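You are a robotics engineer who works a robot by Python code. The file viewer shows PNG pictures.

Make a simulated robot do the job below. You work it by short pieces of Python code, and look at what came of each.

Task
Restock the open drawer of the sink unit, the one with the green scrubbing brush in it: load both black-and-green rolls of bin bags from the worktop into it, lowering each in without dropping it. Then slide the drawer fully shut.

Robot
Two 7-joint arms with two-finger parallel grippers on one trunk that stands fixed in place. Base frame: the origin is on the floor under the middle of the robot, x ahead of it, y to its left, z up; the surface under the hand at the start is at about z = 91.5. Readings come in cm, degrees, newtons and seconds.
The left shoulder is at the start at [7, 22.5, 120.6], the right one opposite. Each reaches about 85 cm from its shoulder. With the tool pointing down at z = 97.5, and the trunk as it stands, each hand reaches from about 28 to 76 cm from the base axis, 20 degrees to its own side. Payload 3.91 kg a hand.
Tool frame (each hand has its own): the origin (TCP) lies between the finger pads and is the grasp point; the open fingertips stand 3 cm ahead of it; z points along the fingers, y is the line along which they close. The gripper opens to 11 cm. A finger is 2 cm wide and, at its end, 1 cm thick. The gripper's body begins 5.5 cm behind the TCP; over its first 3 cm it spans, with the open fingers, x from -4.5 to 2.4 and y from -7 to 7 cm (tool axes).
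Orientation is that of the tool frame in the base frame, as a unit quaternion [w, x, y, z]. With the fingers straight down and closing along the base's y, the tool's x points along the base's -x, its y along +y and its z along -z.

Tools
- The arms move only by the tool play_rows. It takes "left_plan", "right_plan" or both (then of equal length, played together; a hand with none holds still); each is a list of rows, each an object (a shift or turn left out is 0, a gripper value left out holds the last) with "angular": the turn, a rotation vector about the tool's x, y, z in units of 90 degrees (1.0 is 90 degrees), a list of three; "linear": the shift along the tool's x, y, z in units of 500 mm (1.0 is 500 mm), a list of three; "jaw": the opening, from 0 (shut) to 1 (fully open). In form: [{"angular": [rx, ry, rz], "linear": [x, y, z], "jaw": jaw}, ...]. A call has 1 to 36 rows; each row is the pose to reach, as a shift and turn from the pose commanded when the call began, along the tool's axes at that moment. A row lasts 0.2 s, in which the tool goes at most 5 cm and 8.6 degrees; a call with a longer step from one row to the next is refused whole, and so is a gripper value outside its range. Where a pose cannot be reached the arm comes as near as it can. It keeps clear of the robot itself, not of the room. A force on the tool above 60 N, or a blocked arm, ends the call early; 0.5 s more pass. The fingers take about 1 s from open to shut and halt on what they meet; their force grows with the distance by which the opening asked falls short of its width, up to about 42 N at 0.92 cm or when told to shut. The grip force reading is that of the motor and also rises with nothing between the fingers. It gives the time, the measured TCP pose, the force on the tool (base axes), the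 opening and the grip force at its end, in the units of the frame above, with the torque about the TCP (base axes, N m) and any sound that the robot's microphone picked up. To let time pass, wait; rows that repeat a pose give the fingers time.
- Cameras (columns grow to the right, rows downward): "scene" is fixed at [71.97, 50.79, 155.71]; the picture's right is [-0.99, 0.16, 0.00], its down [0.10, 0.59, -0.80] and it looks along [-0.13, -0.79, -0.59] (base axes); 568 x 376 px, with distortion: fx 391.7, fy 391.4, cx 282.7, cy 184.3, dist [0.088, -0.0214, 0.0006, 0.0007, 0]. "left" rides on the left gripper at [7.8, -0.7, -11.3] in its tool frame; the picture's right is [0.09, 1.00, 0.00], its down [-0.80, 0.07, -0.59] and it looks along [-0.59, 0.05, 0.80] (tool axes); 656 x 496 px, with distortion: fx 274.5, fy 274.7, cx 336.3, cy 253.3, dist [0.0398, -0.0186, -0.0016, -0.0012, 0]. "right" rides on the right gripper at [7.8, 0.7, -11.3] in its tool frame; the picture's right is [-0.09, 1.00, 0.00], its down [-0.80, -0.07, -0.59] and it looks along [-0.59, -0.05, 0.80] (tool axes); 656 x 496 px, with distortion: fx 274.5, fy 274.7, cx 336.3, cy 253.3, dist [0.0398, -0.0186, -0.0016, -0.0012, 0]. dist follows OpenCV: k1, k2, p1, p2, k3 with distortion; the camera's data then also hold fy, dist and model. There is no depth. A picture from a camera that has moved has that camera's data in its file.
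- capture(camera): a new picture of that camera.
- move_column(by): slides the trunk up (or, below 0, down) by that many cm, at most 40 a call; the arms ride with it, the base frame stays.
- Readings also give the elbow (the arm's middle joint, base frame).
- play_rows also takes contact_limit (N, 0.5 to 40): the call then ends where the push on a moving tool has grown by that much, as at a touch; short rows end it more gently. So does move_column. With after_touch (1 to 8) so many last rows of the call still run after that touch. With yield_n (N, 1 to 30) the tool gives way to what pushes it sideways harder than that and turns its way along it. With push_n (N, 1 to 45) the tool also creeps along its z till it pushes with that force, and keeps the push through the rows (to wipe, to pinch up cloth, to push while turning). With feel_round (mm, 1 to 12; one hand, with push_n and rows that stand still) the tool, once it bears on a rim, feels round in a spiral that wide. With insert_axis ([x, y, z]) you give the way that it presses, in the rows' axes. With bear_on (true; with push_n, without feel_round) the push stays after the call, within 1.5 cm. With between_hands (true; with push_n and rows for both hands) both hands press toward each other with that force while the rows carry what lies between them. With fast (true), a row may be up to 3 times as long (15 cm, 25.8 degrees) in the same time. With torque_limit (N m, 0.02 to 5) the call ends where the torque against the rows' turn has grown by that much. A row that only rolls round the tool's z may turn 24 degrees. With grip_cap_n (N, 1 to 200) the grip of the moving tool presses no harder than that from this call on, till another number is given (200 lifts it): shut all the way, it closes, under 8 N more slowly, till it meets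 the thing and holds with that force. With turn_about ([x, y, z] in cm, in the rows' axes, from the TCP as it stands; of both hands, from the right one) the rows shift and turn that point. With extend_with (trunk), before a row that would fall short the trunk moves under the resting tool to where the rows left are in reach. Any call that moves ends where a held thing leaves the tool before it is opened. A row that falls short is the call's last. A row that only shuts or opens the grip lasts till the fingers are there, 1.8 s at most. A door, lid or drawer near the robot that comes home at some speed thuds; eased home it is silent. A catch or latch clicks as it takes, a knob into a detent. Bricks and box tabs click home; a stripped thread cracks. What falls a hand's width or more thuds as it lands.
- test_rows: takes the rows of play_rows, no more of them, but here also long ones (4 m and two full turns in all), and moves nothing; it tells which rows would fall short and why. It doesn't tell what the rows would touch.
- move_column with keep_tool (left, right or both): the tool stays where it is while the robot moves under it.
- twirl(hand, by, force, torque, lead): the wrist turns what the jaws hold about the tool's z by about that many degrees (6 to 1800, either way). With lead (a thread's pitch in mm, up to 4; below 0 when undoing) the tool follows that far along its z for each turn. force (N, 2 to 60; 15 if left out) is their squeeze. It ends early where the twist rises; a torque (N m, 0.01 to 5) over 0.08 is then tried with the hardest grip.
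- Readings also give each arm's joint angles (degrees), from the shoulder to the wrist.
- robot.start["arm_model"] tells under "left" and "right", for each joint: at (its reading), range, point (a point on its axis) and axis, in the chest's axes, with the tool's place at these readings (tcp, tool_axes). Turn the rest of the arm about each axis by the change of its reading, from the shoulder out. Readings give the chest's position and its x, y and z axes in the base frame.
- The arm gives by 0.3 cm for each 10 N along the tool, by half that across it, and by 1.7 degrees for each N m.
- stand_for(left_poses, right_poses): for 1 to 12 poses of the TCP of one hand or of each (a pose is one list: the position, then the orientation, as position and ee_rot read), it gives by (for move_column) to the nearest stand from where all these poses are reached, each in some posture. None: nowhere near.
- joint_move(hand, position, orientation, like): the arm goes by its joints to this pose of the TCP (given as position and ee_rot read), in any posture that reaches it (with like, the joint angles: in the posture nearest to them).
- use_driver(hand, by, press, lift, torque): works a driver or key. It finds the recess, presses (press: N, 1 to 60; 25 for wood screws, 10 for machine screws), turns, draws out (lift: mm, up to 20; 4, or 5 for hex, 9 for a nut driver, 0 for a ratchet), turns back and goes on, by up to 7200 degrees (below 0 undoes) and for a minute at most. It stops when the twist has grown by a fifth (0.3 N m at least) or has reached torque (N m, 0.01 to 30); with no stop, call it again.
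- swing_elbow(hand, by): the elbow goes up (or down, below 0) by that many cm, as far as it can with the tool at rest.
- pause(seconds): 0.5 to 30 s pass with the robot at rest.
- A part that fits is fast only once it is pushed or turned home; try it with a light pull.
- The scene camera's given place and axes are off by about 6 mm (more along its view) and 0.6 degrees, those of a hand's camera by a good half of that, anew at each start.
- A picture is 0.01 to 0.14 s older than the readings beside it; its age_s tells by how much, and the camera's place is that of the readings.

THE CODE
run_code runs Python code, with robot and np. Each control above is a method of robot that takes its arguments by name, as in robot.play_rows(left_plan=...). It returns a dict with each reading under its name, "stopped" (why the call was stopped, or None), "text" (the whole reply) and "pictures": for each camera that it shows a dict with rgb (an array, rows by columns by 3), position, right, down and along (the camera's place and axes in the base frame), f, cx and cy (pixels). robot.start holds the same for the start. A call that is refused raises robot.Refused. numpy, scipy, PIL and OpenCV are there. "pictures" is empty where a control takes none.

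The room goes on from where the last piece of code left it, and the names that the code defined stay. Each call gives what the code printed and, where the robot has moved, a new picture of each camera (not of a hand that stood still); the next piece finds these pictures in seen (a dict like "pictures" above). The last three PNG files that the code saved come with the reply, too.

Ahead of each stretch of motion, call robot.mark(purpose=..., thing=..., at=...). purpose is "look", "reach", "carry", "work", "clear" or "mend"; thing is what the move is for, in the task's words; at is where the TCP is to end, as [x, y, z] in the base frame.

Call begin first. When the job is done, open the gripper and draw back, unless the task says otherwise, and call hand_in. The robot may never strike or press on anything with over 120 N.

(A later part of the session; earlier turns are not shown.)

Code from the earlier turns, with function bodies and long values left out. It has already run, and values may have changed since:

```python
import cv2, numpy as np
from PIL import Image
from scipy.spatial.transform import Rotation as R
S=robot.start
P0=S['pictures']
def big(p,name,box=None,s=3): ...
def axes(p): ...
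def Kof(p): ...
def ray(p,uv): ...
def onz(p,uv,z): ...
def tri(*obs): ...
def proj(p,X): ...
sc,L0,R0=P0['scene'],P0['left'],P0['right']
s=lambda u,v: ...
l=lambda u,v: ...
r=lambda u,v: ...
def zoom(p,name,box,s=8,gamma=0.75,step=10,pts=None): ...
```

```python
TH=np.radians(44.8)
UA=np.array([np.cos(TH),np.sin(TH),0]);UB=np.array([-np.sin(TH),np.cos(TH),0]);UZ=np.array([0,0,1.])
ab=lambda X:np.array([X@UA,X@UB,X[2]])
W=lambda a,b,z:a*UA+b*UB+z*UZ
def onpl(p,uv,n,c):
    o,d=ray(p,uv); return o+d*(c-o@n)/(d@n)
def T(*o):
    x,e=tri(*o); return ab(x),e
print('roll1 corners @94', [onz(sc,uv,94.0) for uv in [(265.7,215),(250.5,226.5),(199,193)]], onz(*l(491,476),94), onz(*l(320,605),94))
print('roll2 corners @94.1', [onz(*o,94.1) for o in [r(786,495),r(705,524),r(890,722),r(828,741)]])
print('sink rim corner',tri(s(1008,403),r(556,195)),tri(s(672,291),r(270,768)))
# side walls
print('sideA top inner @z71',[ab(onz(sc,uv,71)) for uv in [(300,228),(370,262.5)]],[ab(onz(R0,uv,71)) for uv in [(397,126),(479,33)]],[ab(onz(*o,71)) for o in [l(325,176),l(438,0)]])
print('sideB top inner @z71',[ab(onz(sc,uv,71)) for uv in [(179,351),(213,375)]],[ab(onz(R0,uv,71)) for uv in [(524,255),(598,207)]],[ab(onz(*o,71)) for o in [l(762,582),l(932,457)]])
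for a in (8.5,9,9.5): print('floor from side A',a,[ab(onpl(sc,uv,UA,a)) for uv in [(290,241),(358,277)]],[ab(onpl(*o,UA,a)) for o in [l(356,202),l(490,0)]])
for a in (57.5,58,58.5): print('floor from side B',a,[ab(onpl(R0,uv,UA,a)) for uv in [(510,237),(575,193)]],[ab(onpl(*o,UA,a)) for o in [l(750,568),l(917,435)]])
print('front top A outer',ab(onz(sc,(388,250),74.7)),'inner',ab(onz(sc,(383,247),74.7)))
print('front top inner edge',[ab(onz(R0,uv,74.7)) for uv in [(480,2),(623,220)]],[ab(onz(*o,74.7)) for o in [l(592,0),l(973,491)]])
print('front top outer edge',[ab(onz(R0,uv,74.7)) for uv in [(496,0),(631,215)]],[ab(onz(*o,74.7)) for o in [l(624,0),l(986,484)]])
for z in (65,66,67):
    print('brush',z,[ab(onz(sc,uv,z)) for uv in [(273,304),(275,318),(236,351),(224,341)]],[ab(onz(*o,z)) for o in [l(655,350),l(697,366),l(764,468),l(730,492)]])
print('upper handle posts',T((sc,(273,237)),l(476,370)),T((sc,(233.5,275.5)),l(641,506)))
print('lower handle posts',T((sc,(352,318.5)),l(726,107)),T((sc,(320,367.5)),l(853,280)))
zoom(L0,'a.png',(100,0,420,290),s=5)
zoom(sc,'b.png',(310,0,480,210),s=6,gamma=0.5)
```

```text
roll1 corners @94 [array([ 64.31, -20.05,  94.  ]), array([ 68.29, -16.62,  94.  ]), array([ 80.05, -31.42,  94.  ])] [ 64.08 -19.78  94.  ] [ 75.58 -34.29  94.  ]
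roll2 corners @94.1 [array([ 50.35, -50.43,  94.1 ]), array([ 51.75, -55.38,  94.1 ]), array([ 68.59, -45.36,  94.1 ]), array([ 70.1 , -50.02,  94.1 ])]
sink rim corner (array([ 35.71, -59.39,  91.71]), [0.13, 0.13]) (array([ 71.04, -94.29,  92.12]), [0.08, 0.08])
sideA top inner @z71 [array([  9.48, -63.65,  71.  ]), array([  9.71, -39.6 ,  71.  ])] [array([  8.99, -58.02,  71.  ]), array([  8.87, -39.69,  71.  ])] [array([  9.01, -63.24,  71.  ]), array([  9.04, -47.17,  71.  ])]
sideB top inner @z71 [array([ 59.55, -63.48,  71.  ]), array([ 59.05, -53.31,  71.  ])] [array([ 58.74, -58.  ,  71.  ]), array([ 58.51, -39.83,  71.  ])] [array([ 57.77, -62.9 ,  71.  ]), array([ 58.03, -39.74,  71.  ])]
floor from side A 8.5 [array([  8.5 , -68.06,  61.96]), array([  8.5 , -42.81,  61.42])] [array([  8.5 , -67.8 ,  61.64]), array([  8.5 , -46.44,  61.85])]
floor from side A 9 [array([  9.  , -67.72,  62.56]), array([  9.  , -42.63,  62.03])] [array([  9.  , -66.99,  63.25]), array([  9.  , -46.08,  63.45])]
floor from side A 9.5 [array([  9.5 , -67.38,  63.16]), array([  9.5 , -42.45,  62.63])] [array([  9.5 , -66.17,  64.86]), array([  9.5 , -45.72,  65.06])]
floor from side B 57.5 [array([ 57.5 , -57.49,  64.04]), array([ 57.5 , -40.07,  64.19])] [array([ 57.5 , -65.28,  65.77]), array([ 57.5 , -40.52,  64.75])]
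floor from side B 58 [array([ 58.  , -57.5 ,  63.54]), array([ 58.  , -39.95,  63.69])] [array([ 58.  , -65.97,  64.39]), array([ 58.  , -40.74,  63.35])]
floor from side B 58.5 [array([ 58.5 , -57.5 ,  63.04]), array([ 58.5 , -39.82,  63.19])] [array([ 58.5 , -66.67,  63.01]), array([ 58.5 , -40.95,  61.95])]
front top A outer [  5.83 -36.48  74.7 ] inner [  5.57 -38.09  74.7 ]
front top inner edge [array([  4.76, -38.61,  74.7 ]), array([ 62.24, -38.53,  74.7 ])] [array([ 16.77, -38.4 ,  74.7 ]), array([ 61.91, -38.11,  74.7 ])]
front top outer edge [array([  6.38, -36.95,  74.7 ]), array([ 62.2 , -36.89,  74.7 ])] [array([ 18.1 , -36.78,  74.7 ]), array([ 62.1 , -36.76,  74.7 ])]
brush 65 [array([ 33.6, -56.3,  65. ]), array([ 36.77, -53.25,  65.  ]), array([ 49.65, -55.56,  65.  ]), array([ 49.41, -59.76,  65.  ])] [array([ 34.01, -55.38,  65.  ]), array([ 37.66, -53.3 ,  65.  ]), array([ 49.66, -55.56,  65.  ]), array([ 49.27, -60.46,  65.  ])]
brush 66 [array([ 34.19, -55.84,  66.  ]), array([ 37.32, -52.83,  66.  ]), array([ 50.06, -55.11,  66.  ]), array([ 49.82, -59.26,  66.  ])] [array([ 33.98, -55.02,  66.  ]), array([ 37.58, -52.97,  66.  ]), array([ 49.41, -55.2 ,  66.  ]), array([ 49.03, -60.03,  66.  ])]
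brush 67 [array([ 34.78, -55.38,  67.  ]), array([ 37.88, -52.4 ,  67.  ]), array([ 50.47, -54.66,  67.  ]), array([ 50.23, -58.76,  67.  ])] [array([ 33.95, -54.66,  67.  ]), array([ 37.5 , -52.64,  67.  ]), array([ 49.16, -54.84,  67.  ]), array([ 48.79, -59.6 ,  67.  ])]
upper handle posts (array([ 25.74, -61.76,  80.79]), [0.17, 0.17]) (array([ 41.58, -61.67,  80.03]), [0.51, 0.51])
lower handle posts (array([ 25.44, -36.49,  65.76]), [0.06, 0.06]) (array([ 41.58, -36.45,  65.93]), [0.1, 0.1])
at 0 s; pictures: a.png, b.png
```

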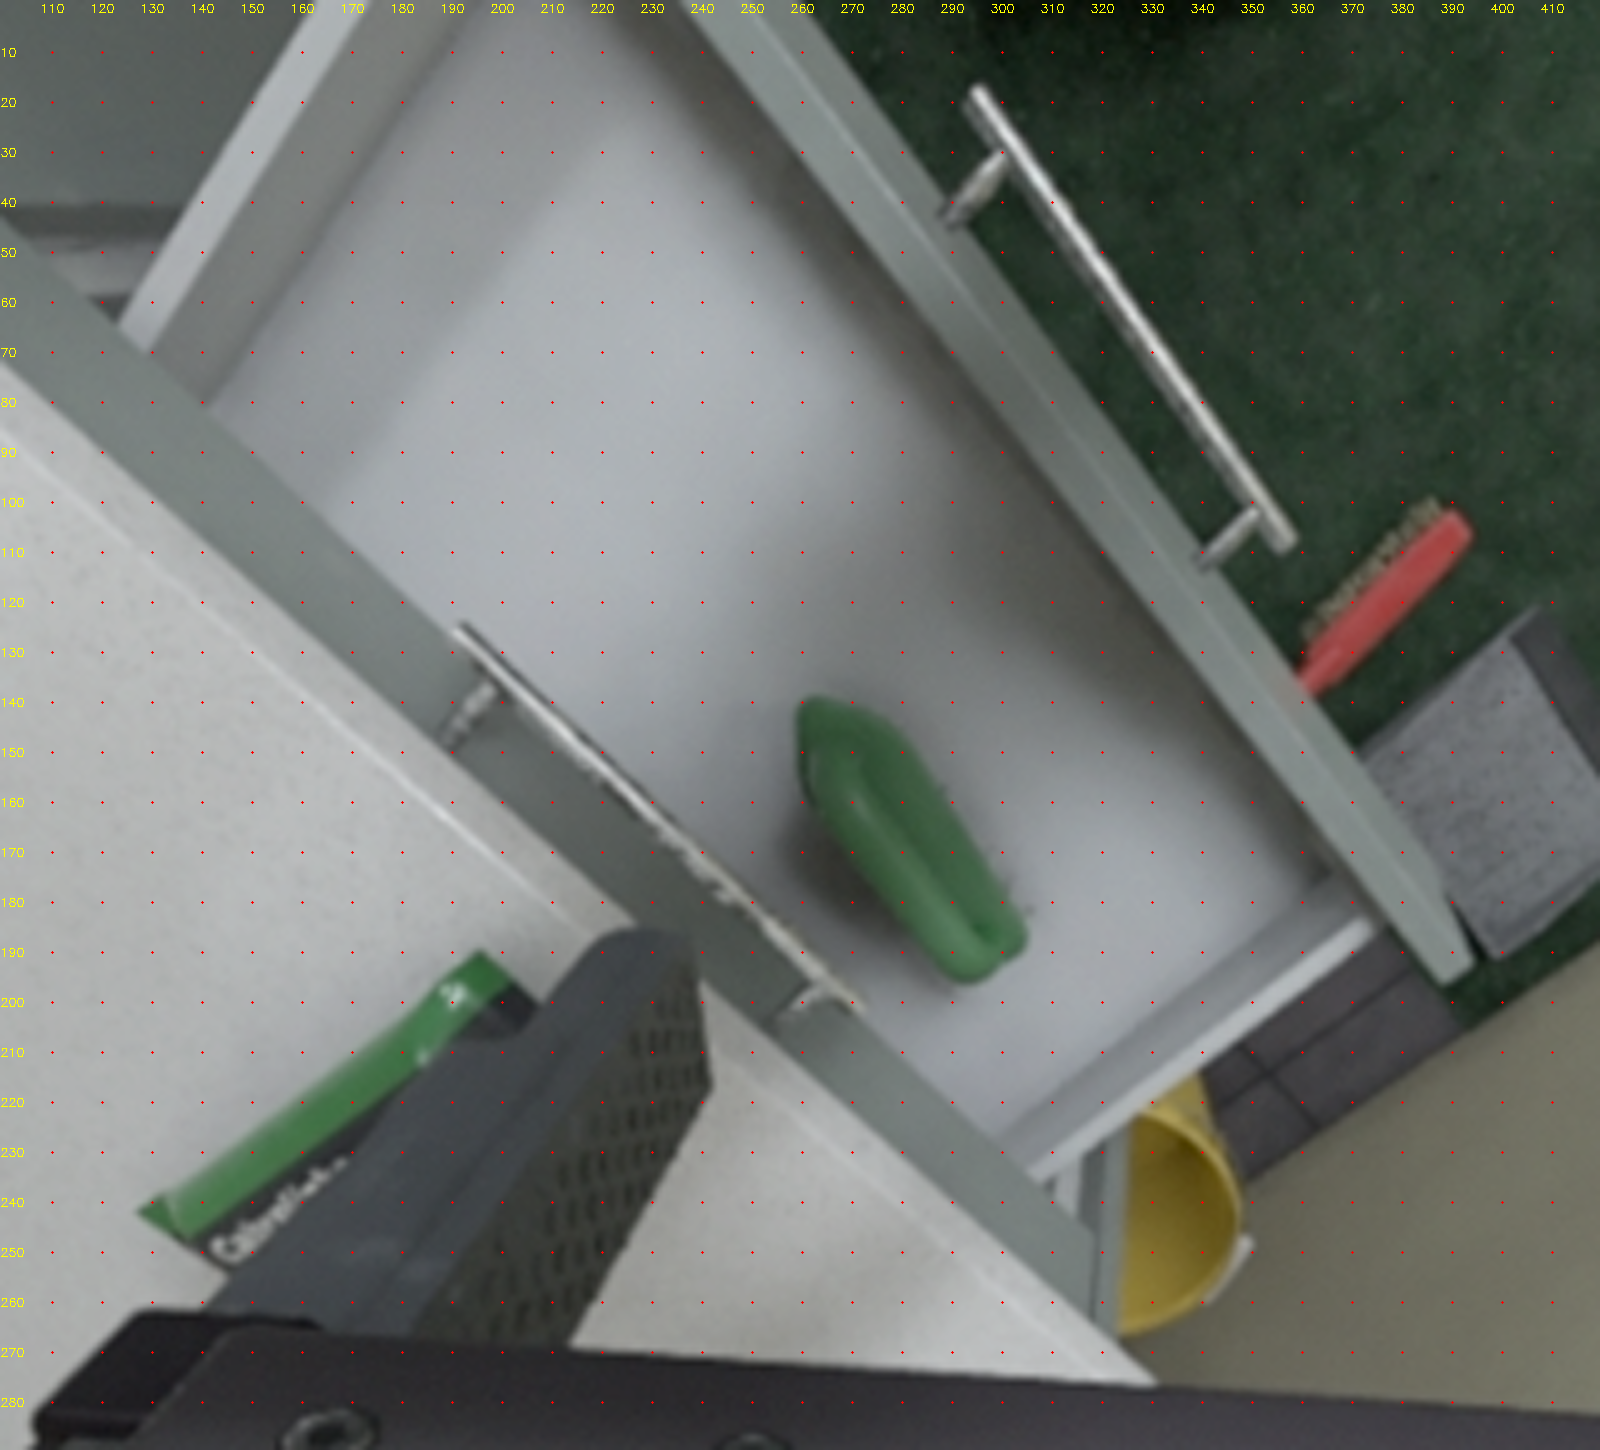

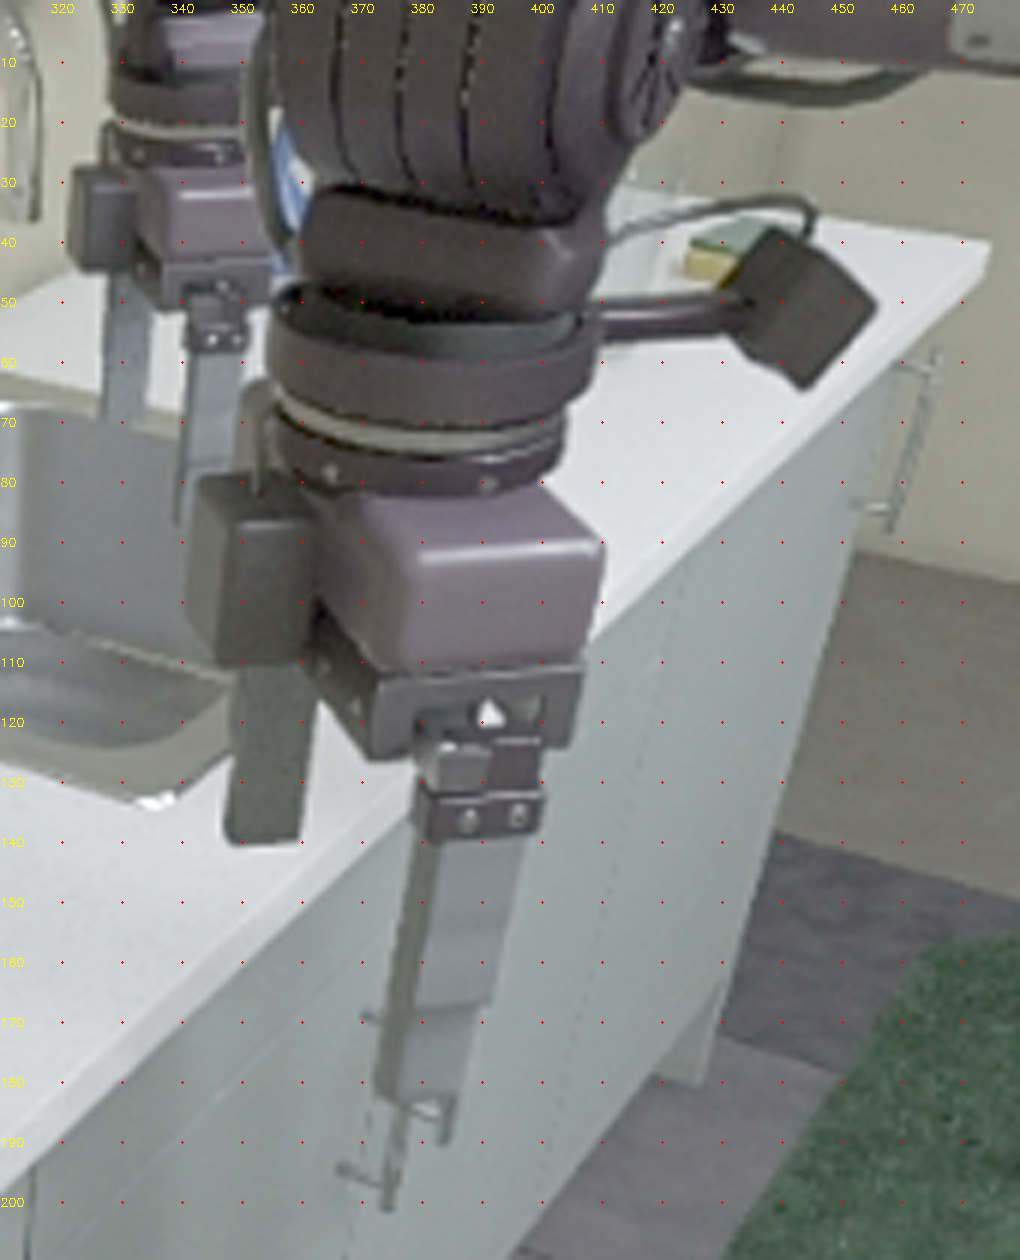

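```python
from scipy.interpolate import PchipInterpolator
Rdown=R.from_matrix(np.diag([-1.,1,-1]))
def ori(yaw,pitch=0,roll=0):
    # yaw: heading of tool -x ; pitch>0: fingers point forward along the heading
    return R.from_euler('z',yaw,degrees=True)*R.from_euler('x',roll,degrees=True)*R.from_euler('y',-pitch,degrees=True)*Rdown
def q(Rr):
    x,y,z,w=Rr.as_quat(); return [float(w),float(x),float(y),float(z)]
def fromq(v): return R.from_quat([v[1],v[2],v[3],v[0]])
def pose(p,Rr): return [float(v) for v in p]+q(Rr)
last=S
CMD={h:(np.array(S[h+'_position'],float),fromq(S[h+'_ee_rot'])) for h in('left','right')}
def rows_from(poses,start,jaws=None):
    p0,R0_=start; out=[]
    for i,(p,Rr) in enumerate(poses):
        d={'linear':[float(v) for v in R0_.inv().apply(np.array(p)-p0)/50],'angular':[float(v) for v in (R0_.inv()*Rr).as_rotvec()/(np.pi/2)]}
        if jaws is not None and jaws[i] is not None: d['jaw']=float(jaws[i])
        out.append(d)
    return out
def fk(h,qq,rd=None):
    rd=rd or last; m=S['arm_model'][h]; Rm=np.eye(3); t=np.zeros(3); pts=[];axs=[]
    for i in range(7):
        p=np.array(m['point'][i]);ax=np.array(m['axis'][i]);ax=ax/np.linalg.norm(ax)
        pts.append(Rm@p+t);axs.append(Rm@ax)
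        Ri=R.from_rotvec(ax*np.radians(qq[i]-m['at'][i])).as_matrix()
        t=t+Rm@(p-Ri@p); Rm=Rm@Ri
    pts.append(Rm@np.array(m['tcp'])+t)
    C=np.array(rd['chest axes']).T; c=np.array(rd['chest position'])
    return np.array(pts)@C.T+c, C@Rm@np.array(m['tool_axes']).T, np.array(axs)@C.T
print(fk('right',S['right_joint angles'])[:2])
G2=np.array([60.2,-50.3,95.2]); G1=np.array([72.05,-25.55,95.3])
for name,ps in dict(g2=[pose(G2,ori(16))],p2=[pose(W(20.3,-47.6,66.5),ori(44.8))],
   g1_0=[pose(G1,ori(-51.5))],g1_15=[pose(G1,ori(-51.5,15))],g1_25=[pose(G1,ori(-51.5,25))],
   p1_0=[pose(W(40.8,-46.8,66.5),ori(44.8))],p1_15=[pose(W(40.8,-46.8,66.5),ori(44.8,15))],p1_20=[pose(W(40.8,-46.8,66.5),ori(44.8,20))],p1_25=[pose(W(40.8,-46.8,66),ori(44.8,25))],p1_30=[pose(W(40.8,-46.8,66),ori(44.8,30))],
   push=[pose(W(30,-28,70),ori(-45.2,45)),pose(W(30,-57,70),ori(-45.2,45))]).items():
    print(name,robot.stand_for(right_poses=ps)['text'])
for pt in (45,60,75):
    print('left push',pt,robot.stand_for(left_poses=[pose(W(33,-27,69),ori(-45.2,pt)),pose(W(33,-57,69),ori(-45.2,pt))])['text'])
```

```text
(array([[  7.05, -15.51, 120.72],
       [  7.05, -22.51, 120.72],
       [  7.86, -28.39, 127.48],
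       [ 11.73, -41.97, 143.16],
       [ 40.28, -40.92, 142.67],
       [ 41.23, -46.46, 137.71],
       [ 41.25, -46.47, 132.21],
       [ 41.3 , -46.46, 118.71]]), array([[-1.,  0.,  0.],
       [ 0.,  1., -0.],
       [-0., -0., -1.]]))
g2 by: 0.0
p2 by: -10.0
g1_0 by: None
g1_15 by: 0.0
g1_25 by: 0.0
p1_0 by: -20.0
p1_15 by: -30.0
p1_20 by: -30.0
p1_25 by: -30.0
p1_30 by: -20.0
push by: -10.0
left push 45 by: -30.0
left push 60 by: -40.0
left push 75 by: -40.0
at 0 s; pictures: scene
```

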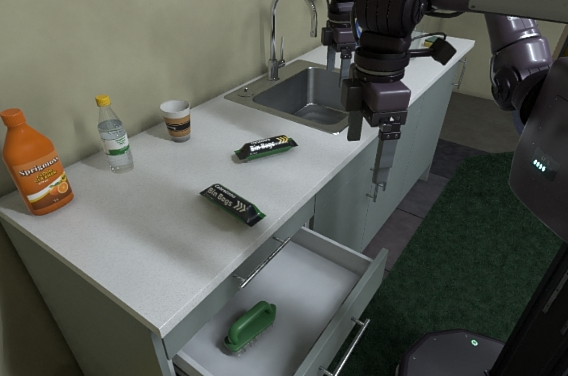

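```python
from scipy.optimize import least_squares
def ik_all(h,p,Rr,dz=0,n=25,seed=0,q0=None,margin=2):
    m=S['arm_model'][h]; rg=np.array(m['range']); lo,hi=rg[:,0]+margin,rg[:,1]-margin
    rd={'chest axes':S['chest axes'],'chest position':np.array(S['chest position'])+[0,0,dz]}
    def f(qq):
        P,M,_=fk(h,qq,rd); return np.r_[P[-1]-p,20*(R.from_matrix(M)*Rr.inv()).as_rotvec()]
    rng=np.random.default_rng(seed); out=[]
    for i in range(n):
        x0=np.clip(q0,lo+.01,hi-.01) if (q0 is not None and i==0) else rng.uniform(lo,hi)
        r_=least_squares(f,x0,bounds=(lo,hi),max_nfev=40)
        out.append((np.linalg.norm(r_.fun),r_.x,fk(h,r_.x,rd)[0]))
    return out
m=S['arm_model']['right']
for e in (2,10,20,30,40,50,60):
    qq=list(m['at']);qq[3]=e;P=fk('right',qq)[0];print(e,np.linalg.norm(P[5]-P[1]))
def test(h,poses):
    try: return robot.test_rows(**{h+'_plan':rows_from(poses,CMD[h])})['text']
    except robot.Refused as e: return 'REF '+str(e)
print(test('right',[(G2+[0,0,8],ori(16)),(G2,ori(16)),(G2+[0,0,8],ori(16)),(W(20.3,-47.6,101),ori(44.8)),(W(20.3,-47.6,80),ori(44.8)),(W(20.3,-47.6,66),ori(44.8))]))
print(test('right',[(G1+[0,0,8],ori(-51.5,20)),(G1,ori(-51.5,20)),(G1+[0,0,8],ori(-51.5,20)),(W(30,-47,101),ori(44.8,20)),(W(40,-47,80),ori(44.8,20)),(W(40,-47,66),ori(44.8,20))]))
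```

```text
2 59.86426753597632
10 59.92590904765006
20 59.59891281731986
30 58.82557360963271
40 57.61206702244825
50 55.96811666636727
60 53.9069656458908
right hand would fall short: row 1, 2, 3, 5, 6 (row 1: joint 1, 2, 5 at its end (1 is at the shoulder); short by 2.1 cm and 1.0 degrees; another posture of the arm reaches the last pose; with extend_with the robot looks for a place from which the rows are in reach)
right hand would fall short: row 1, 2, 3, 4, 5, 6 (row 1: joint 2, 5 at its end (1 is at the shoulder); short by 13.1 cm and 18.0 degrees; another posture of the arm reaches the last pose; with extend_with the robot looks for a place from which the rows are in reach)
at 0 s; pictures: scene
```

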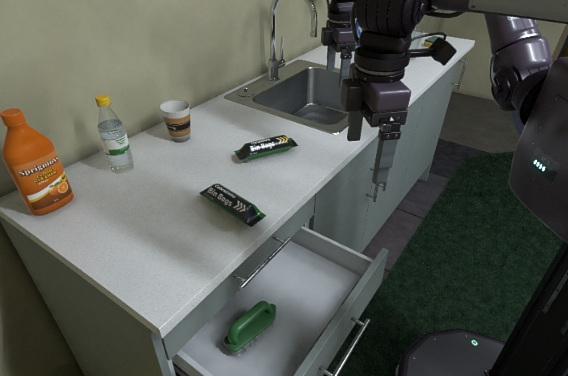

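```python
import time
def rot(ax,t):
    K=np.array([[0,-ax[2],ax[1]],[ax[2],0,-ax[0]],[-ax[1],ax[0],0]]); return np.eye(3)+np.sin(t)*K+(1-np.cos(t))*K@K
MOD={}
for h in ('left','right'):
    m=S['arm_model'][h]; A=np.array(m['axis']);A/=np.linalg.norm(A,axis=1)[:,None]
    MOD[h]=(np.array(m['point']),A,np.array(m['at']),np.array(m['tcp']),np.array(m['tool_axes']).T,np.array(m['range']))
C0=np.array(S['chest axes']).T;c0=np.array(S['chest position'])
def fk2(h,qq,dz=0):
    Pn,A,at,tcp,TA,rg=MOD[h]; Rm=C0.copy();t=c0+[0,0,dz];pts=np.zeros((8,3));axs=np.zeros((7,3))
    for i in range(7):
        pts[i]=Rm@Pn[i]+t;axs[i]=Rm@A[i];Ri=rot(A[i],np.radians(qq[i]-at[i]));t=t+Rm@(Pn[i]-Ri@Pn[i]);Rm=Rm@Ri
    pts[7]=Rm@tcp+t; return pts,Rm@TA,axs
def ik(h,p,Rr,q0,dz=0,it=60,margin=1,center=0):
    rg=MOD[h][5];lo,hi=rg[:,0]+margin,rg[:,1]-margin;qq=np.clip(np.array(q0,float),lo,hi);Mt=Rr.as_matrix()
    for k in range(it):
        P,M,A=fk2(h,qq,dz); e=np.r_[p-P[7],20*R.from_matrix(Mt@M.T).as_rotvec()]
        if np.linalg.norm(e)<0.02 and (not center or k>it-15): break
        J=np.vstack([np.cross(A,P[7]-P[:7]).T,20*A.T]); free=np.ones(7)
        for _ in range(3):
            Jf=J*free; Ji=Jf.T@np.linalg.inv(Jf@Jf.T+(0.3+0.02*e@e)*np.eye(6)); d=np.degrees(Ji@e)
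            if center and k<it-15:
                g=1/(qq-lo+8)**2-1/(hi-qq+8)**2
                d=d+(np.eye(7)-np.linalg.pinv(Jf)@Jf)@(g*center*free)
            bad=((qq<=lo)&(d<0))|((qq>=hi)&(d>0))
            if not (bad&(free>0)).any(): break
            free[bad]=0
        qq=np.clip(qq+d*min(1,20/max(abs(d).max(),1e-9)),lo,hi)
    P,M,A=fk2(h,qq,dz); e=np.r_[p-P[7],20*R.from_matrix(Mt@M.T).as_rotvec()]
    return np.linalg.norm(e),qq,P
def marg(h,qq):
    rg=MOD[h][5]; return np.minimum(qq-rg[:,0],rg[:,1]-qq).min()
def sols(h,p,Rr,dz,n=40,sep=25):
    rg=MOD[h][5];rng=np.random.default_rng(1);out=[]
    for i in range(n):
        e,qq,P=ik(h,p,Rr,rng.uniform(rg[:,0],rg[:,1]),dz)
        if e<0.1: out.append((marg(h,qq),qq,P))
    out.sort(key=lambda t:-t[0]);keep=[]
    for o in out:
        if all(abs(o[1]-k[1]).max()>sep for k in keep): keep.append(o)
    return keep
np.set_printoptions(precision=1,suppress=True,linewidth=200)
t0=time.time()
KP=dict(g2=(G2,ori(16)),p2=(W(20.3,-47.6,66.5),ori(44.8)),g1=(G1,ori(-51.5,15)),p1=(W(40.5,-46.8,66.5),ori(44.8,15)))
for dz in (0,-10,-20):
    for k,(p,Rr) in KP.items():
        print('dz',dz,k)
        for mg,qq,P in sols('right',p,Rr,dz)[:7]: print('   ',round(mg),qq.round(),'elbow ab',ab(P[3]).round(),'w5',ab(P[4]).round())
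print(time.time()-t0)
```

```text
dz 0 g2
    9 [ 101.   22.  135.   31.   70.   47. -163.] elbow ab [ -1. -49. 124.] w5 [  2. -77. 119.]
    7 [  69.   31.   22.   21.  -77. -101.   25.] elbow ab [ -5. -49. 113.] w5 [ -0. -78. 113.]
    6 [  50.   23.   13.   55.   12. -109.  -53.] elbow ab [ -3. -45. 105.] w5 [  6. -71. 112.]
    6 [  96.   28. -140.   18.  -78.   46.   66.] elbow ab [ -1. -49. 122.] w5 [ 12. -75. 119.]
    5 [  53.   25.    3.   50.   38. -110.  -74.] elbow ab [ -3. -46. 106.] w5 [  9. -71. 112.]
    1 [  84.   20.   18.    3.   80.  -74. -118.] elbow ab [  1. -48. 120.] w5 [ 13. -74. 116.]
dz 0 p2
    30 [  67.   30. -110.   70.  -54.   -9.   86.] elbow ab [ -3. -48. 110.] w5 [ 20. -49.  93.]
    22 [ 17.  12. -10.  68. -62. -74.  24.] elbow ab [ -8. -32.  93.] w5 [ 14. -51.  88.]
    19 [ 50.  32. -79.  67. -65. -25.  71.] elbow ab [ -6. -46. 104.] w5 [ 19. -51.  92.]
    13 [ 33.  27. -46.  65. -71. -46.  55.] elbow ab [ -8. -41.  98.] w5 [ 17. -52.  91.]
    10 [  14.  -13.    1.   68.   61.  -75. -102.] elbow ab [  0. -23.  93.] w5 [ 22. -41.  87.]
    4 [  84.   19. -143.   75.  -35.    6.  107.] elbow ab [  3. -47. 116.] w5 [ 20. -47.  93.]
dz 0 g1
    23 [ 63.   0. -16.  37.  40. -92.  20.] elbow ab [  9. -40. 109.] w5 [ 32. -57. 112.]
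    22 [ 63.   6.  -8.  40. -35. -93.  85.] elbow ab [  7. -42. 109.] w5 [ 26. -63. 113.]
    20 [ 59.   5. -11.  46.  -1. -95.  55.] elbow ab [  7. -41. 107.] w5 [ 28. -59. 112.]
    13 [ 93.  -2. 132.  15.  62.  49. -67.] elbow ab [ 10. -42. 121.] w5 [ 28. -64. 119.]
    3 [ 85.   6. -33.   5. -63. -65. 115.] elbow ab [  9. -43. 120.] w5 [ 27. -65. 117.]
    1 [103.  -9. 146.  38.  38.  51. -92.] elbow ab [ 13. -39. 126.] w5 [ 28. -62. 118.]
dz 0 p1
    18 [ 41.  -5. -21.  30. -27. -52.  -1.] elbow ab [  6. -33.  99.] w5 [ 29. -47.  88.]
    16 [  67.   -5. -131.   26.  -34.   19.   98.] elbow ab [ 11. -37. 108.] w5 [ 33. -44.  92.]
    14 [ 53.  -4. -48.  16. -43. -32.  28.] elbow ab [  9. -36. 104.] w5 [ 31. -49.  90.]
    10 [ 35. -13.  -2.  35.   2. -59. -38.] elbow ab [  7. -29.  98.] w5 [ 30. -43.  87.]
    1 [  69.  -19.  141.   26.   34.   20. -171.] elbow ab [ 14. -33. 109.] w5 [ 31. -47.  91.]
dz -10 g2
    3 [ 112.   26.  144.   29.   74.   65. -160.] elbow ab [ -3. -49. 119.] w5 [  1. -77. 117.]
    2 [  88.   33.   23.    5.  -82. -112.   32.] elbow ab [ -5. -50. 112.] w5 [  0. -78. 111.]
    1 [  90.   21.  -19.    3.   82. -109. -119.] elbow ab [  2. -48. 112.] w5 [ 13. -74. 112.]
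dz -10 p2
    20 [  91.   33. -127.   89.  -54.    1.  102.] elbow ab [ -3. -50. 110.] w5 [ 20. -47.  93.]
    12 [ 69.  39. -93.  85. -72. -14.  89.] elbow ab [ -7. -49. 102.] w5 [ 20. -49.  93.]
    1 [ 53.  37. -68.  82. -83. -28.  82.] elbow ab [ -8. -47.  96.] w5 [ 20. -51.  92.]
    1 [  20.   12.  -33.   82.   83. -111.  -98.] elbow ab [ -6. -33.  83.] w5 [ 21. -41.  83.]
dz -10 g1
    10 [  70.    4.   -2.   42.  -34. -105.   81.] elbow ab [  8. -43. 103.] w5 [ 27. -63. 112.]
    10 [  69.    4.  -19.   44.   27. -105.   31.] elbow ab [  8. -42. 102.] w5 [ 31. -58. 110.]
    10 [  67.    5.  -11.   48.    1. -105.   52.] elbow ab [  8. -42. 101.] w5 [ 28. -60. 111.]
    2 [102.   0. 145.  14.  65.  64. -68.] elbow ab [  9. -43. 116.] w5 [ 27. -65. 117.]
dz -10 p1
    30 [  74.   10. -102.   49.  -54.   -1.   85.] elbow ab [  7. -43. 102.] w5 [ 34. -47.  92.]
    22 [ 64.  10. -77.  46. -62. -19.  69.] elbow ab [  6. -42.  98.] w5 [ 33. -49.  91.]
    21 [ 38.  -2. -15.  52. -48. -69.  17.] elbow ab [  4. -34.  88.] w5 [ 28. -49.  86.]
    20 [ 52.   7. -47.  45. -64. -42.  51.] elbow ab [  5. -40.  94.] w5 [ 31. -51.  89.]
    11 [ 29. -12.  -6.  60.  -5. -78. -29.] elbow ab [  5. -28.  86.] w5 [ 29. -43.  85.]
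    3 [  91.    1. -144.   58.  -27.   20.  119.] elbow ab [ 11. -42. 110.] w5 [ 33. -45.  91.]
dz -20 g2
dz -20 p2
    19 [ 102.   38. -122.   99.  -65.    6.  105.] elbow ab [ -6. -50. 105.] w5 [ 20. -47.  93.]
    4 [ 84.  43. -96.  96. -80.  -6.  98.] elbow ab [ -8. -51.  98.] w5 [ 20. -48.  93.]
dz -20 g1
    4 [  83.    3.   -1.   35.  -29. -111.   76.] elbow ab [  9. -43.  99.] w5 [ 27. -62. 111.]
    4 [  80.    4.  -13.   41.    6. -111.   46.] elbow ab [  9. -43.  97.] w5 [ 29. -59. 110.]
dz -20 p1
    27 [  96.   12. -120.   67.  -50.   13.  106.] elbow ab [  7. -45. 103.] w5 [ 33. -45.  92.]
    17 [ 81.  16. -92.  61. -67.  -5.  89.] elbow ab [  5. -46.  96.] w5 [ 34. -47.  92.]
    9 [ 31. -14.  -5.  73.  -9. -93. -25.] elbow ab [  6. -28.  77.] w5 [ 29. -44.  83.]
    8 [ 44.  -8.  -1.  57. -76. -86.  37.] elbow ab [  8. -33.  81.] w5 [ 30. -51.  84.]
    7 [ 35. -16. -14.  67.  48. -92. -73.] elbow ab [  8. -28.  78.] w5 [ 34. -40.  84.]
    5 [ 66.  13. -60.  55. -79. -30.  74.] elbow ab [  5. -44.  90.] w5 [ 33. -50.  91.]
5.972657203674316
at 0 s; pictures: none, as the robot has not moved
```

```python
print('cam housing in tool',[ (Rdown.inv().apply(onpl(sc,uv,np.array([0,1.,0]),3.3)-S['left_position'])) for uv in [(444,64.5),(455.5,51),(443,39),(433,53)]])
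print('purple box',[ [ (Rdown.inv().apply(onpl(sc,uv,np.array([0,1.,0]),2+yy)-S['left_position'])) for uv in [(378,111),(408,109),(379,92),(410,90)]] for yy in (5.5,6.2)])
print('tap',onz(sc,(273,79),91.8),'cup',onz(sc,(181,138),91.5),'bottle',onz(sc,(122,167),91.5))
for pt in (15,20):
    print('pitch',pt)
    for k,(p,Rr) in dict(pre2=(G2-9*ori(16,pt).apply([0,0,1]),ori(16,pt)),g2=(G2,ori(16,pt)),over=(W(20.3,-47.6,99),ori(44.8,pt)),p2=(W(20.3,-47.6,66.3),ori(44.8,pt))).items():
        print(k)
        for mg,qq,P in sols('right',p,Rr,0,n=60,sep=20)[:10]: print('   ',round(mg),qq.round(),'elbow ab',ab(P[3]).round(),'w5',ab(P[4]).round())
```

```text
cam housing in tool [array([  8.6,   1.3, -11.8]), array([  9.7,   1.3, -13.4]), array([  7.6,   1.3, -15.1]), array([  6.7,   1.3, -13.4])]
purple box [[array([-1.3,  5.5, -8. ]), array([ 2.7,  5.5, -7.9]), array([ -1.6,   5.5, -10.6]), array([  2.4,   5.5, -10.5])], [array([-1.6,  6.2, -8.4]), array([ 2.3,  6.2, -8.3]), array([ -1.9,   6.2, -10.9]), array([  2. ,   6.2, -10.8])]]
tap [  49.4 -110.1   91.8] cup [ 86.2 -65.5  91.5] bottle [102.2 -50.9  91.5]
pitch 15
pre2
    16 [-44. 131.  20.  68. -52.  39.  93.] elbow ab [-15. -48. 134.] w5 [  2. -70. 128.]
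    11 [-55. 125.  44.  62. -69.  27.  81.] elbow ab [-17. -49. 130.] w5 [  2. -71. 129.]
    10 [ 120.   57. -126.   60.  -74.   23.   77.] elbow ab [-17. -49. 129.] w5 [  1. -72. 129.]
    5 [-39. 142.  -3.  73. -24.  46. 114.] elbow ab [-13. -46. 138.] w5 [  0. -69. 127.]
    3 [132.  20. 144.  71.  38.  43. 158.] elbow ab [ -3. -44. 138.] w5 [ -3. -70. 126.]
    1 [ 109.   59. -105.   56.  -83.   12.   71.] elbow ab [-17. -50. 126.] w5 [  0. -73. 129.]
    1 [ 109.    9.  106.   55.   83.   12. -170.] elbow ab [  4. -45. 130.] w5 [ -2. -73. 129.]
g2
    19 [ 104.   55. -119.   55.  -65.   20.   78.] elbow ab [-14. -51. 124.] w5 [  3. -73. 120.]
    11 [  45.   15.   33.   68.   -7. -104.  -44.] elbow ab [ -2. -42. 101.] w5 [  1. -69. 111.]
    10 [  46.   19.   17.   63.   43. -105.  -83.] elbow ab [ -3. -44. 103.] w5 [  6. -69. 112.]
    8 [ 90.  56. -89.  49. -76.   5.  68.] elbow ab [-14. -51. 121.] w5 [  2. -74. 121.]
    7 [-54. 140.   5.  67. -20.  41. 115.] elbow ab [-10. -49. 133.] w5 [  2. -70. 119.]
    5 [  99.   11.  109.   49.   76.    6. -167.] elbow ab [  4. -47. 125.] w5 [  1. -75. 121.]
    5 [-61. 131.  30.  62. -46.  33.  95.] elbow ab [-13. -50. 129.] w5 [  3. -71. 120.]
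    4 [116.  19. 143.  62.  46.  34. 166.] elbow ab [ -0. -47. 132.] w5 [ -1. -72. 119.]
    3 [ 116.   51. -144.   60.  -51.   31.   91.] elbow ab [-14. -50. 128.] w5 [  3. -72. 120.]
    3 [  56.   23.    6.   46.   81. -106. -117.] elbow ab [ -2. -46. 107.] w5 [  9. -72. 112.]
over
    19 [ 118.   54. -118.  114.  -65.    9.  106.] elbow ab [-15. -50. 129.] w5 [ 13. -46. 124.]
    13 [-45. 134.  40. 116. -49.  15. 111.] elbow ab [-14. -47. 135.] w5 [ 13. -46. 124.]
    6 [ 97.  57. -91. 112. -78.   2. 101.] elbow ab [-15. -51. 123.] w5 [ 13. -47. 125.]
    5 [ 137.   44. -142.  116.  -47.   16.  112.] elbow ab [-13. -47. 136.] w5 [ 13. -46. 124.]
    1 [-65. 125.  66. 114. -67.   8. 105.] elbow ab [-15. -50. 128.] w5 [ 13. -47. 124.]
p2
    45 [ 58.  43. -99.  80. -39. -14.  75.] elbow ab [-10. -48. 108.] w5 [ 13. -49.  92.]
    37 [ 42.  43. -75.  79. -47. -22.  63.] elbow ab [-13. -46. 104.] w5 [ 12. -50.  91.]
    33 [  5.  11.  -2.  78. -51. -63.   6.] elbow ab [-11. -28.  92.] w5 [  8. -48.  86.]
    32 [ 30.  39. -55.  78. -52. -30.  53.] elbow ab [-14. -43. 100.] w5 [ 11. -51.  90.]
    28 [ 19.  32. -35.  77. -56. -40.  40.] elbow ab [-14. -38.  97.] w5 [ 10. -51.  89.]
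    17 [  76.   36. -130.   82.  -26.   -6.   92.] elbow ab [ -5. -50. 113.] w5 [ 13. -48.  92.]
    5 [  4. -18.  16.  83.  20. -73. -81.] elbow ab [ -2. -17.  92.] w5 [ 14. -41.  86.]
pitch 20
pre2
    22 [-40. 125.  20.  74. -50.  33.  93.] elbow ab [-19. -47. 133.] w5 [ -1. -69. 127.]
    15 [-51. 118.  44.  69. -65.  24.  83.] elbow ab [-20. -48. 129.] w5 [ -1. -70. 128.]
    15 [ 124.   64. -128.   68.  -69.   20.   80.] elbow ab [-20. -49. 128.] w5 [ -2. -70. 128.]
    10 [-34. 137.  -4.  78. -22.  41. 113.] elbow ab [-15. -45. 138.] w5 [ -2. -68. 126.]
    3 [136.  21. 144.  76.  36.  38. 153.] elbow ab [ -5. -44. 139.] w5 [ -5. -69. 126.]
    3 [125.  14. 128.  71.  60.  28. 169.] elbow ab [  0. -44. 136.] w5 [ -6. -70. 127.]
    2 [100.  66. -90.  63. -82.   6.  71.] elbow ab [-20. -49. 123.] w5 [ -3. -72. 129.]
    1 [  47.   15.   35.   79.    0. -114.  -52.] elbow ab [ -1. -43. 102.] w5 [ -1. -67. 117.]
    1 [-35. 146. -17.  79.  -0.  43. 128.] elbow ab [-12. -44. 140.] w5 [ -3. -68. 126.]
    1 [-65. 115.  67.  66. -75.  15.  76.] elbow ab [-20. -49. 126.] w5 [ -2. -71. 128.]
g2
    25 [ 106.   60. -120.   62.  -59.   19.   81.] elbow ab [-17. -50. 124.] w5 [  1. -72. 120.]
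    14 [  43.   13.   33.   71.    9. -101.  -59.] elbow ab [ -2. -41. 101.] w5 [  2. -68. 110.]
    13 [  45.   12.   41.   71.  -19. -102.  -38.] elbow ab [ -1. -41. 101.] w5 [ -1. -69. 110.]
    13 [ 88.  61. -88.  57. -71.   6.  70.] elbow ab [-17. -50. 120.] w5 [ -0. -73. 120.]
    12 [  48.   13.   48.   65.  -48. -103.  -15.] elbow ab [ -1. -43. 103.] w5 [ -3. -70. 109.]
    12 [  46.   17.   22.   65.   49. -103.  -90.] elbow ab [ -2. -43. 102.] w5 [  6. -69. 112.]
    11 [-52. 136.   6.  71. -18.  36. 114.] elbow ab [-13. -49. 133.] w5 [  0. -70. 118.]
    8 [-58. 127.  27.  67. -39.  30.  97.] elbow ab [-15. -49. 129.] w5 [  1. -70. 119.]
    7 [  52.   20.   14.   54.   77. -104. -115.] elbow ab [ -2. -45. 105.] w5 [  8. -71. 112.]
    6 [ 76.  59. -64.  53. -78.  -6.  64.] elbow ab [-17. -50. 117.] w5 [ -1. -74. 120.]
over
    25 [ 120.   58. -121.  117.  -59.    7.  105.] elbow ab [-17. -49. 129.] w5 [ 11. -47. 124.]
    17 [-44. 130.  39. 119. -46.  12. 110.] elbow ab [-16. -47. 134.] w5 [ 11. -46. 124.]
    15 [ 104.   61. -101.  116.  -69.    3.  102.] elbow ab [-17. -50. 124.] w5 [ 11. -47. 124.]
    6 [ 136.   50. -141.  119.  -46.   12.  110.] elbow ab [-16. -47. 134.] w5 [ 11. -46. 124.]
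    4 [ 83.  60. -75. 114. -80.  -3.  99.] elbow ab [-17. -50. 119.] w5 [ 11. -48. 124.]
    1 [-32. 146.  18. 120. -24.  17. 119.] elbow ab [-12. -43. 141.] w5 [ 10. -46. 123.]
    1 [-65. 121.  66. 117. -63.   6. 104.] elbow ab [-17. -50. 127.] w5 [ 11. -47. 124.]
p2
    48 [ 49.  46. -89.  82. -36. -16.  67.] elbow ab [-13. -47. 106.] w5 [ 11. -50.  91.]
    38 [ 26.  42. -54.  81. -46. -27.  49.] elbow ab [-16. -42. 100.] w5 [  9. -50.  90.]
    37 [  63.   44. -110.   83.  -28.  -11.   77.] elbow ab [-11. -49. 110.] w5 [ 11. -49.  91.]
    33 [ 15.  34. -33.  80. -51. -36.  37.] elbow ab [-16. -38.  97.] w5 [  8. -50.  89.]
    31 [  7.  22. -13.  79. -53. -48.  20.] elbow ab [-15. -32.  93.] w5 [  7. -49.  87.]
    28 [  2.   5.   6.  80. -46. -61.  -5.] elbow ab [-11. -25.  91.] w5 [  6. -47.  85.]
    15 [  76.   38. -132.   84.  -18.   -7.   90.] elbow ab [ -6. -50. 114.] w5 [ 11. -48.  91.]
    2 [  3. -21.  23.  85.   6. -72. -76.] elbow ab [ -1. -16.  93.] w5 [ 11. -41.  86.]
    1 [ 83. -22. 146.  82.  38. -18. 160.] elbow ab [ 16. -33. 116.] w5 [ 13. -48.  92.]
at 0 s; pictures: none, as the robot has not moved
```

```python
qA=np.array([106,60,-120,62,-59,19,81.])
d1=np.array([np.cos(np.radians(-51.5)),np.sin(np.radians(-51.5)),0])
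def show(k,p,Rr,q0,dz=0):
    e,qq,P=ik('right',p,Rr,q0,dz,it=150,center=3000); print(k,'err',round(e,2),'marg',round(marg('right',qq)),qq.round(),'elbow',ab(P[3]).round(),'w5',ab(P[4]).round(),'w6',ab(P[5]).round()); return qq
for pt in (20,25,30,35):
    print('pitch',pt)
    g=G1-1.0*d1
    qq=show('pre1',g+[0,0,7],ori(-51.5,pt),[100,20,-110,30,-60,0,130])
    qq=show('g1',g,ori(-51.5,pt),qq)
    qq=show('over',W(36,-47,99),ori(44.8,pt),qq)
    qq=show('p1',W(39.5,-46.8,66.3),ori(44.8,pt),qq)
for pt in (35,45,55):
  for yaw in (-45.2,-25,0):
    print('push pitch',pt,'yaw',yaw)
    qq=show('s',W(30,-27,70),ori(yaw,pt),[60,30,-100,70,-40,-10,120])
    qq=show('e',W(30,-56,70),ori(yaw,pt),qq)
# tool path of a plain joint interpolation from the start posture
qs=np.array(S['right_joint angles'])
for t in np.linspace(0,1,11):
    P,M,_=fk2('right',qs+(np.array([124,64,-128,68,-69,20,80.])-qs)*t); print(round(t,1),P[7],M[:,2],P[3])
```

```text
pitch 20
pre1 err 0.0 marg 6 [ 101.   -2. -137.   19.  -78.   29.  164.] elbow [ 12. -40. 125.] w5 [ 36. -56. 125.] w6 [ 34. -61. 120.]
g1 err 0.0 marg 9 [  93.   -0. -127.   16.  -75.   17.  163.] elbow [ 12. -41. 121.] w5 [ 35. -57. 119.] w6 [ 34. -61. 113.]
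over err 0.0 marg 24 [ 107.   29. -109.   87.  -60.   10.  107.] elbow [ -1. -49. 128.] w5 [ 27. -46. 124.] w6 [ 29. -47. 117.]
p1 err 0.0 marg 29 [ 56.   6. -81.  33. -44. -11.  58.] elbow [  6. -39. 104.] w5 [ 30. -48.  91.] w6 [ 33. -47.  84.]
pitch 25
pre1 err 0.0 marg 4 [ 101.    4. -119.   27.  -80.    6.  164.] elbow [ 10. -42. 126.] w5 [ 35. -56. 126.] w6 [ 34. -60. 120.]
g1 err 0.0 marg 21 [ 56.   9. -17.  53. -30. -94.  86.] elbow [  5. -42. 106.] w5 [ 27. -59. 112.] w6 [ 34. -60. 113.]
over err 0.0 marg 7 [  31.  -11.  -11.   96.   29. -108.  -56.] elbow [  5. -28.  97.] w5 [ 25. -41. 112.] w6 [ 28. -47. 116.]
p1 err 0.0 marg 27 [ 36.   4. -32.  41. -36. -38.  15.] elbow [  2. -35.  97.] w5 [ 25. -48.  87.] w6 [ 31. -47.  84.]
pitch 30
pre1 err 0.0 marg 2 [ 100.    8. -109.   33.  -82.   -9.  166.] elbow [  8. -43. 125.] w5 [ 34. -56. 126.] w6 [ 34. -58. 119.]
g1 err 0.0 marg 22 [ 54.  11. -24.  58. -20. -93.  81.] elbow [  3. -42. 105.] w5 [ 27. -57. 111.] w6 [ 34. -58. 112.]
over err 0.0 marg 9 [  29.  -12.  -11.   97.   38. -106.  -66.] elbow [  5. -27.  96.] w5 [ 25. -40. 112.] w6 [ 26. -47. 115.]
p1 err 0.0 marg 31 [ 35.   8. -37.  44. -36. -31.  20.] elbow [  0. -36.  97.] w5 [ 24. -48.  87.] w6 [ 30. -47.  83.]
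pitch 35
pre1 err 0.0 marg 1 [  98.   11. -102.   38.  -83.  -21.  167.] elbow [  8. -44. 125.] w5 [ 34. -55. 125.] w6 [ 34. -57. 118.]
g1 err 0.0 marg 23 [ 53.  13. -30.  61. -15. -92.  80.] elbow [  2. -42. 104.] w5 [ 27. -55. 110.] w6 [ 34. -57. 111.]
over err 0.0 marg 9 [  28.  -14.   -9.   99.   49. -103.  -78.] elbow [  6. -26.  96.] w5 [ 25. -40. 112.] w6 [ 25. -47. 115.]
p1 err 0.0 marg 34 [ 34.  11. -41.  47. -33. -24.  23.] elbow [ -1. -37.  97.] w5 [ 22. -48.  86.] w6 [ 29. -47.  82.]
push pitch 35 yaw -45.2
s err 0.0 marg 19 [ 29.   5. -85.  77.  12. -96. 112.] elbow [ -1. -32.  95.] w5 [ 23. -19.  86.] w6 [ 30. -16.  86.]
e err 0.0 marg 38 [ 32.  15. -52.  61.   5. -71.  85.] elbow [ -3. -37.  96.] w5 [ 23. -43.  87.] w6 [ 30. -45.  86.]
push pitch 35 yaw -25
s err 0.0 marg 28 [ 32.  13. -90.  86.   9. -87. 102.] elbow [ -3. -35.  96.] w5 [ 20. -20.  87.] w6 [ 26. -17.  86.]
e err 0.0 marg 45 [ 28.  22. -50.  69.  -3. -60.  75.] elbow [ -7. -38.  96.] w5 [ 19. -45.  88.] w6 [ 26. -46.  86.]
push pitch 35 yaw 0
s err 0.0 marg 43 [ 32.  21. -92.  93.  11. -72.  82.] elbow [ -6. -38.  96.] w5 [ 16. -23.  87.] w6 [ 22. -19.  86.]
e err 0.0 marg 53 [ 29.  30. -50.  72. -18. -43.  68.] elbow [-10. -40.  98.] w5 [ 16. -48.  89.] w6 [ 22. -48.  86.]
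push pitch 45 yaw -45.2
s err 0.0 marg 15 [  35.    2.  -95.   72.   11. -100.  119.] elbow [  2. -32.  96.] w5 [ 24. -17.  85.] w6 [ 30. -14.  83.]
e err 0.0 marg 39 [ 36.  16. -68.  59.  14. -72.  90.] elbow [ -3. -38.  98.] w5 [ 23. -41.  85.] w6 [ 30. -43.  83.]
push pitch 45 yaw -25
s err 0.0 marg 24 [  40.    9. -104.   82.   11.  -91.  112.] elbow [  1. -36.  98.] w5 [ 20. -19.  85.] w6 [ 25. -14.  83.]
e err 0.0 marg 48 [ 32.  25. -66.  69.  12. -58.  77.] elbow [ -8. -40.  97.] w5 [ 18. -42.  85.] w6 [ 25. -43.  83.]
push pitch 45 yaw 0
s err 0.0 marg 35 [  42.   17. -112.   90.   33.  -73.   80.] elbow [ -2. -39.  99.] w5 [ 14. -21.  84.] w6 [ 20. -18.  83.]
e err 0.0 marg 56 [ 28.  33. -60.  75.  -0. -38.  65.] elbow [-12. -41.  98.] w5 [ 14. -46.  86.] w6 [ 20. -47.  83.]
push pitch 55 yaw -45.2
s err 0.0 marg 11 [  38.   -3. -103.   65.    9. -104.  126.] elbow [  4. -31.  97.] w5 [ 24. -15.  83.] w6 [ 30. -11.  81.]
e err 0.0 marg 37 [ 41.  14. -83.  54.  21. -74.  96.] elbow [ -1. -39.  99.] w5 [ 23. -39.  83.] w6 [ 30. -40.  81.]
push pitch 55 yaw -25
s err 0.0 marg 19 [  45.    4. -115.   78.    9.  -96.  123.] elbow [  4. -36.  99.] w5 [ 20. -17.  84.] w6 [ 25. -12.  81.]
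e err 0.0 marg 47 [ 36.  24. -81.  65.  28. -57.  78.] elbow [ -6. -40.  98.] w5 [ 17. -40.  82.] w6 [ 25. -41.  81.]
push pitch 55 yaw 0
s err 0.0 marg 14 [  53.    8. -133.   86.   41.  -79.   92.] elbow [  3. -39. 101.] w5 [ 13. -21.  82.] w6 [ 19. -16.  81.]
e err 0.0 marg 56 [ 27.  33. -67.  73.  17. -32.  61.] elbow [-12. -40.  98.] w5 [ 12. -43.  83.] w6 [ 19. -45.  81.]
0.0 [ 41.3 -46.5 118.7] [ 0. -0. -1.] [ 11.7 -42.  143.2]
0.1 [ 38.  -53.4 118.1] [ 0.1  0.1 -1. ] [  6.9 -45.1 140.6]
0.2 [ 35.1 -58.1 114.9] [ 0.2  0.1 -1. ] [  3.4 -47.7 136.7]
0.3 [ 34.  -60.3 109.9] [ 0.3  0.2 -0.9] [  1.8 -49.8 132.1]
0.4 [ 34.8 -60.2 104.5] [ 0.3  0.3 -0.9] [  2.  -51.3 127.6]
0.5 [ 37.5 -58.3  99.8] [ 0.3  0.4 -0.9] [  3.9 -52.2 123.8]
0.6 [ 41.3 -55.4  96.6] [ 0.3  0.4 -0.8] [  7.  -52.6 121.3]
0.7 [ 45.6 -52.5  95.3] [ 0.3  0.4 -0.9] [ 10.8 -52.3 120.4]
0.8 [ 49.9 -50.4  95.8] [ 0.3  0.4 -0.9] [ 14.6 -51.6 121.4]
0.9 [ 53.8 -50.   98.4] [ 0.3  0.3 -0.9] [ 17.8 -50.4 123.9]
1.0 [ 57.  -51.5 103.3] [ 0.3  0.1 -0.9] [ 19.8 -48.8 127.8]
at 0 s; pictures: none, as the robot has not moved
```

```python
PT=18
R2=ori(16,PT); pre2=G2-13*R2.apply([0,0,1])
qq=show('pre2',pre2,R2,[124,64,-128,68,-69,20,80])
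def rep(o,h='right'):
    global last
    last=o
    print('t',o['time'],'stopped',o['stopped'],'pos',o[h+'_position'],'ab',ab(np.array(o[h+'_position'])),'F',o[h+'_ft_force'],'Tq',o[h+'_wrist_torque'],'open',o[h+'_opening'],'grip',o[h+'_finger_force'],'q',o[h+'_joint angles'],'chest',o['chest position'])
robot.mark(purpose='reach',thing='black-and-green roll of bin bags near the sink',at=[float(v) for v in G2])
try:
    o=robot.joint_move(hand='right',position=[float(v) for v in pre2],orientation=q(R2),like=[float(v) for v in qq])
    CMD['right']=(pre2,R2); rep(o); print(o['text'])
except robot.Refused as e: print('refused',e)
```

```text
pre2 err 0.0 marg 8 [ 129.   61. -129.   65.  -76.   23.   77.] elbow [-20. -48. 130.] w5 [ -1. -70. 132.] w6 [ -1. -73. 126.]
t 5.9 stopped None pos [56.38, -51.41, 107.64] ab [  3.8 -76.2 107.6] F [0.0, -0.1, -0.1] Tq [-0.01, -0.01, -0.02] open 10.99 grip 0.1 q [130.6, 62.3, -129.9, 67.4, -75.7, 22.0, 78.2] chest [0.4, -0.3, 121.15]
time: 5.9
left_position: [51.28, 2.06, 125.33]
left_ee_rot: [-0.001, 0.001, 1.0, 0.002]
left_ft_force: [0.3, 0.2, 0.5]
left_wrist_torque: [0.05, -0.01, 0.0]
left_opening: 11.02
left_finger_force: 0.0
left_joint angles: [147.9, -9.9, -137.4, 60.7, -85.3, 75.2, 136.2]
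left_elbow: [23.63, 15.94, 144.78]
right_position: [56.38, -51.41, 107.64]
right_ee_rot: [0.155, -0.138, 0.978, 0.023]
right_ft_force: [0.0, -0.1, -0.1]
right_wrist_torque: [-0.01, -0.01, -0.02]
right_opening: 10.99
right_finger_force: 0.1
right_joint angles: [130.6, 62.3, -129.9, 67.4, -75.7, 22.0, 78.2]
right_elbow: [19.45, -48.19, 129.43]
trunk travel left (down, up): [-70.1, 23.9]
chest position: [0.4, -0.3, 121.15]
chest axes: [[1.0, 0.0, -0.0041], [0.0, 1.0, 0.0025], [0.0041, -0.0025, 1.0]]
at 6 s; pictures: scene, right
```

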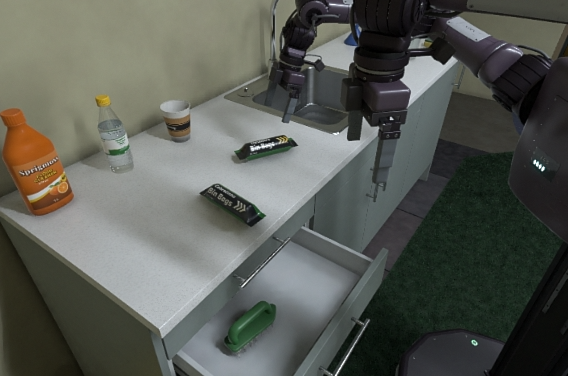

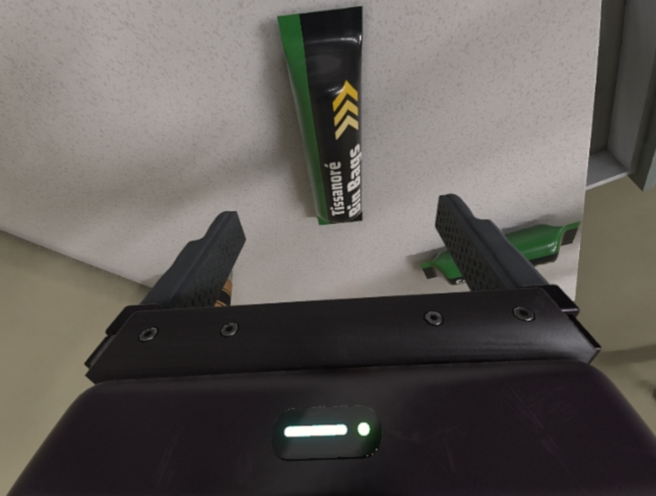

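```python
np.set_printoptions(precision=2,suppress=True,linewidth=200)
R1p=seen['right']
c2=[[50.35,-50.43,94.1],[51.75,-55.38,94.1],[68.59,-45.36,94.1],[70.1,-50.02,94.1]]
c1=[[64.31,-20.05,94],[68.29,-16.62,94],[80.05,-31.42,94],[75.58,-34.29,94]]
print(proj(R1p,c2),proj(R1p,c1))
zoom(R1p,'a.png',(240,0,400,240),s=5,pts=proj(R1p,c2))
zoom(R1p,'b.png',(400,190,600,310),s=7,pts=proj(R1p,c1))
print(test('right',[(G2,R2),(G2+[0,0,8],R2),(W(20.3,-47.6,101),ori(44.8,PT)),(W(20.3,-47.6,80),ori(44.8,PT)),(W(20.3,-47.6,65),ori(44.8,PT))]))
```

```text
[[364.14  12.83]
 [281.18  21.8 ]
 [362.44 221.54]
 [321.58 225.66]] [[574.04 219.5 ]
 [569.15 242.23]
 [426.6  278.12]
 [422.45 261.25]]
every row is in reach
at 6 s; pictures: scene, a.png, b.png
```

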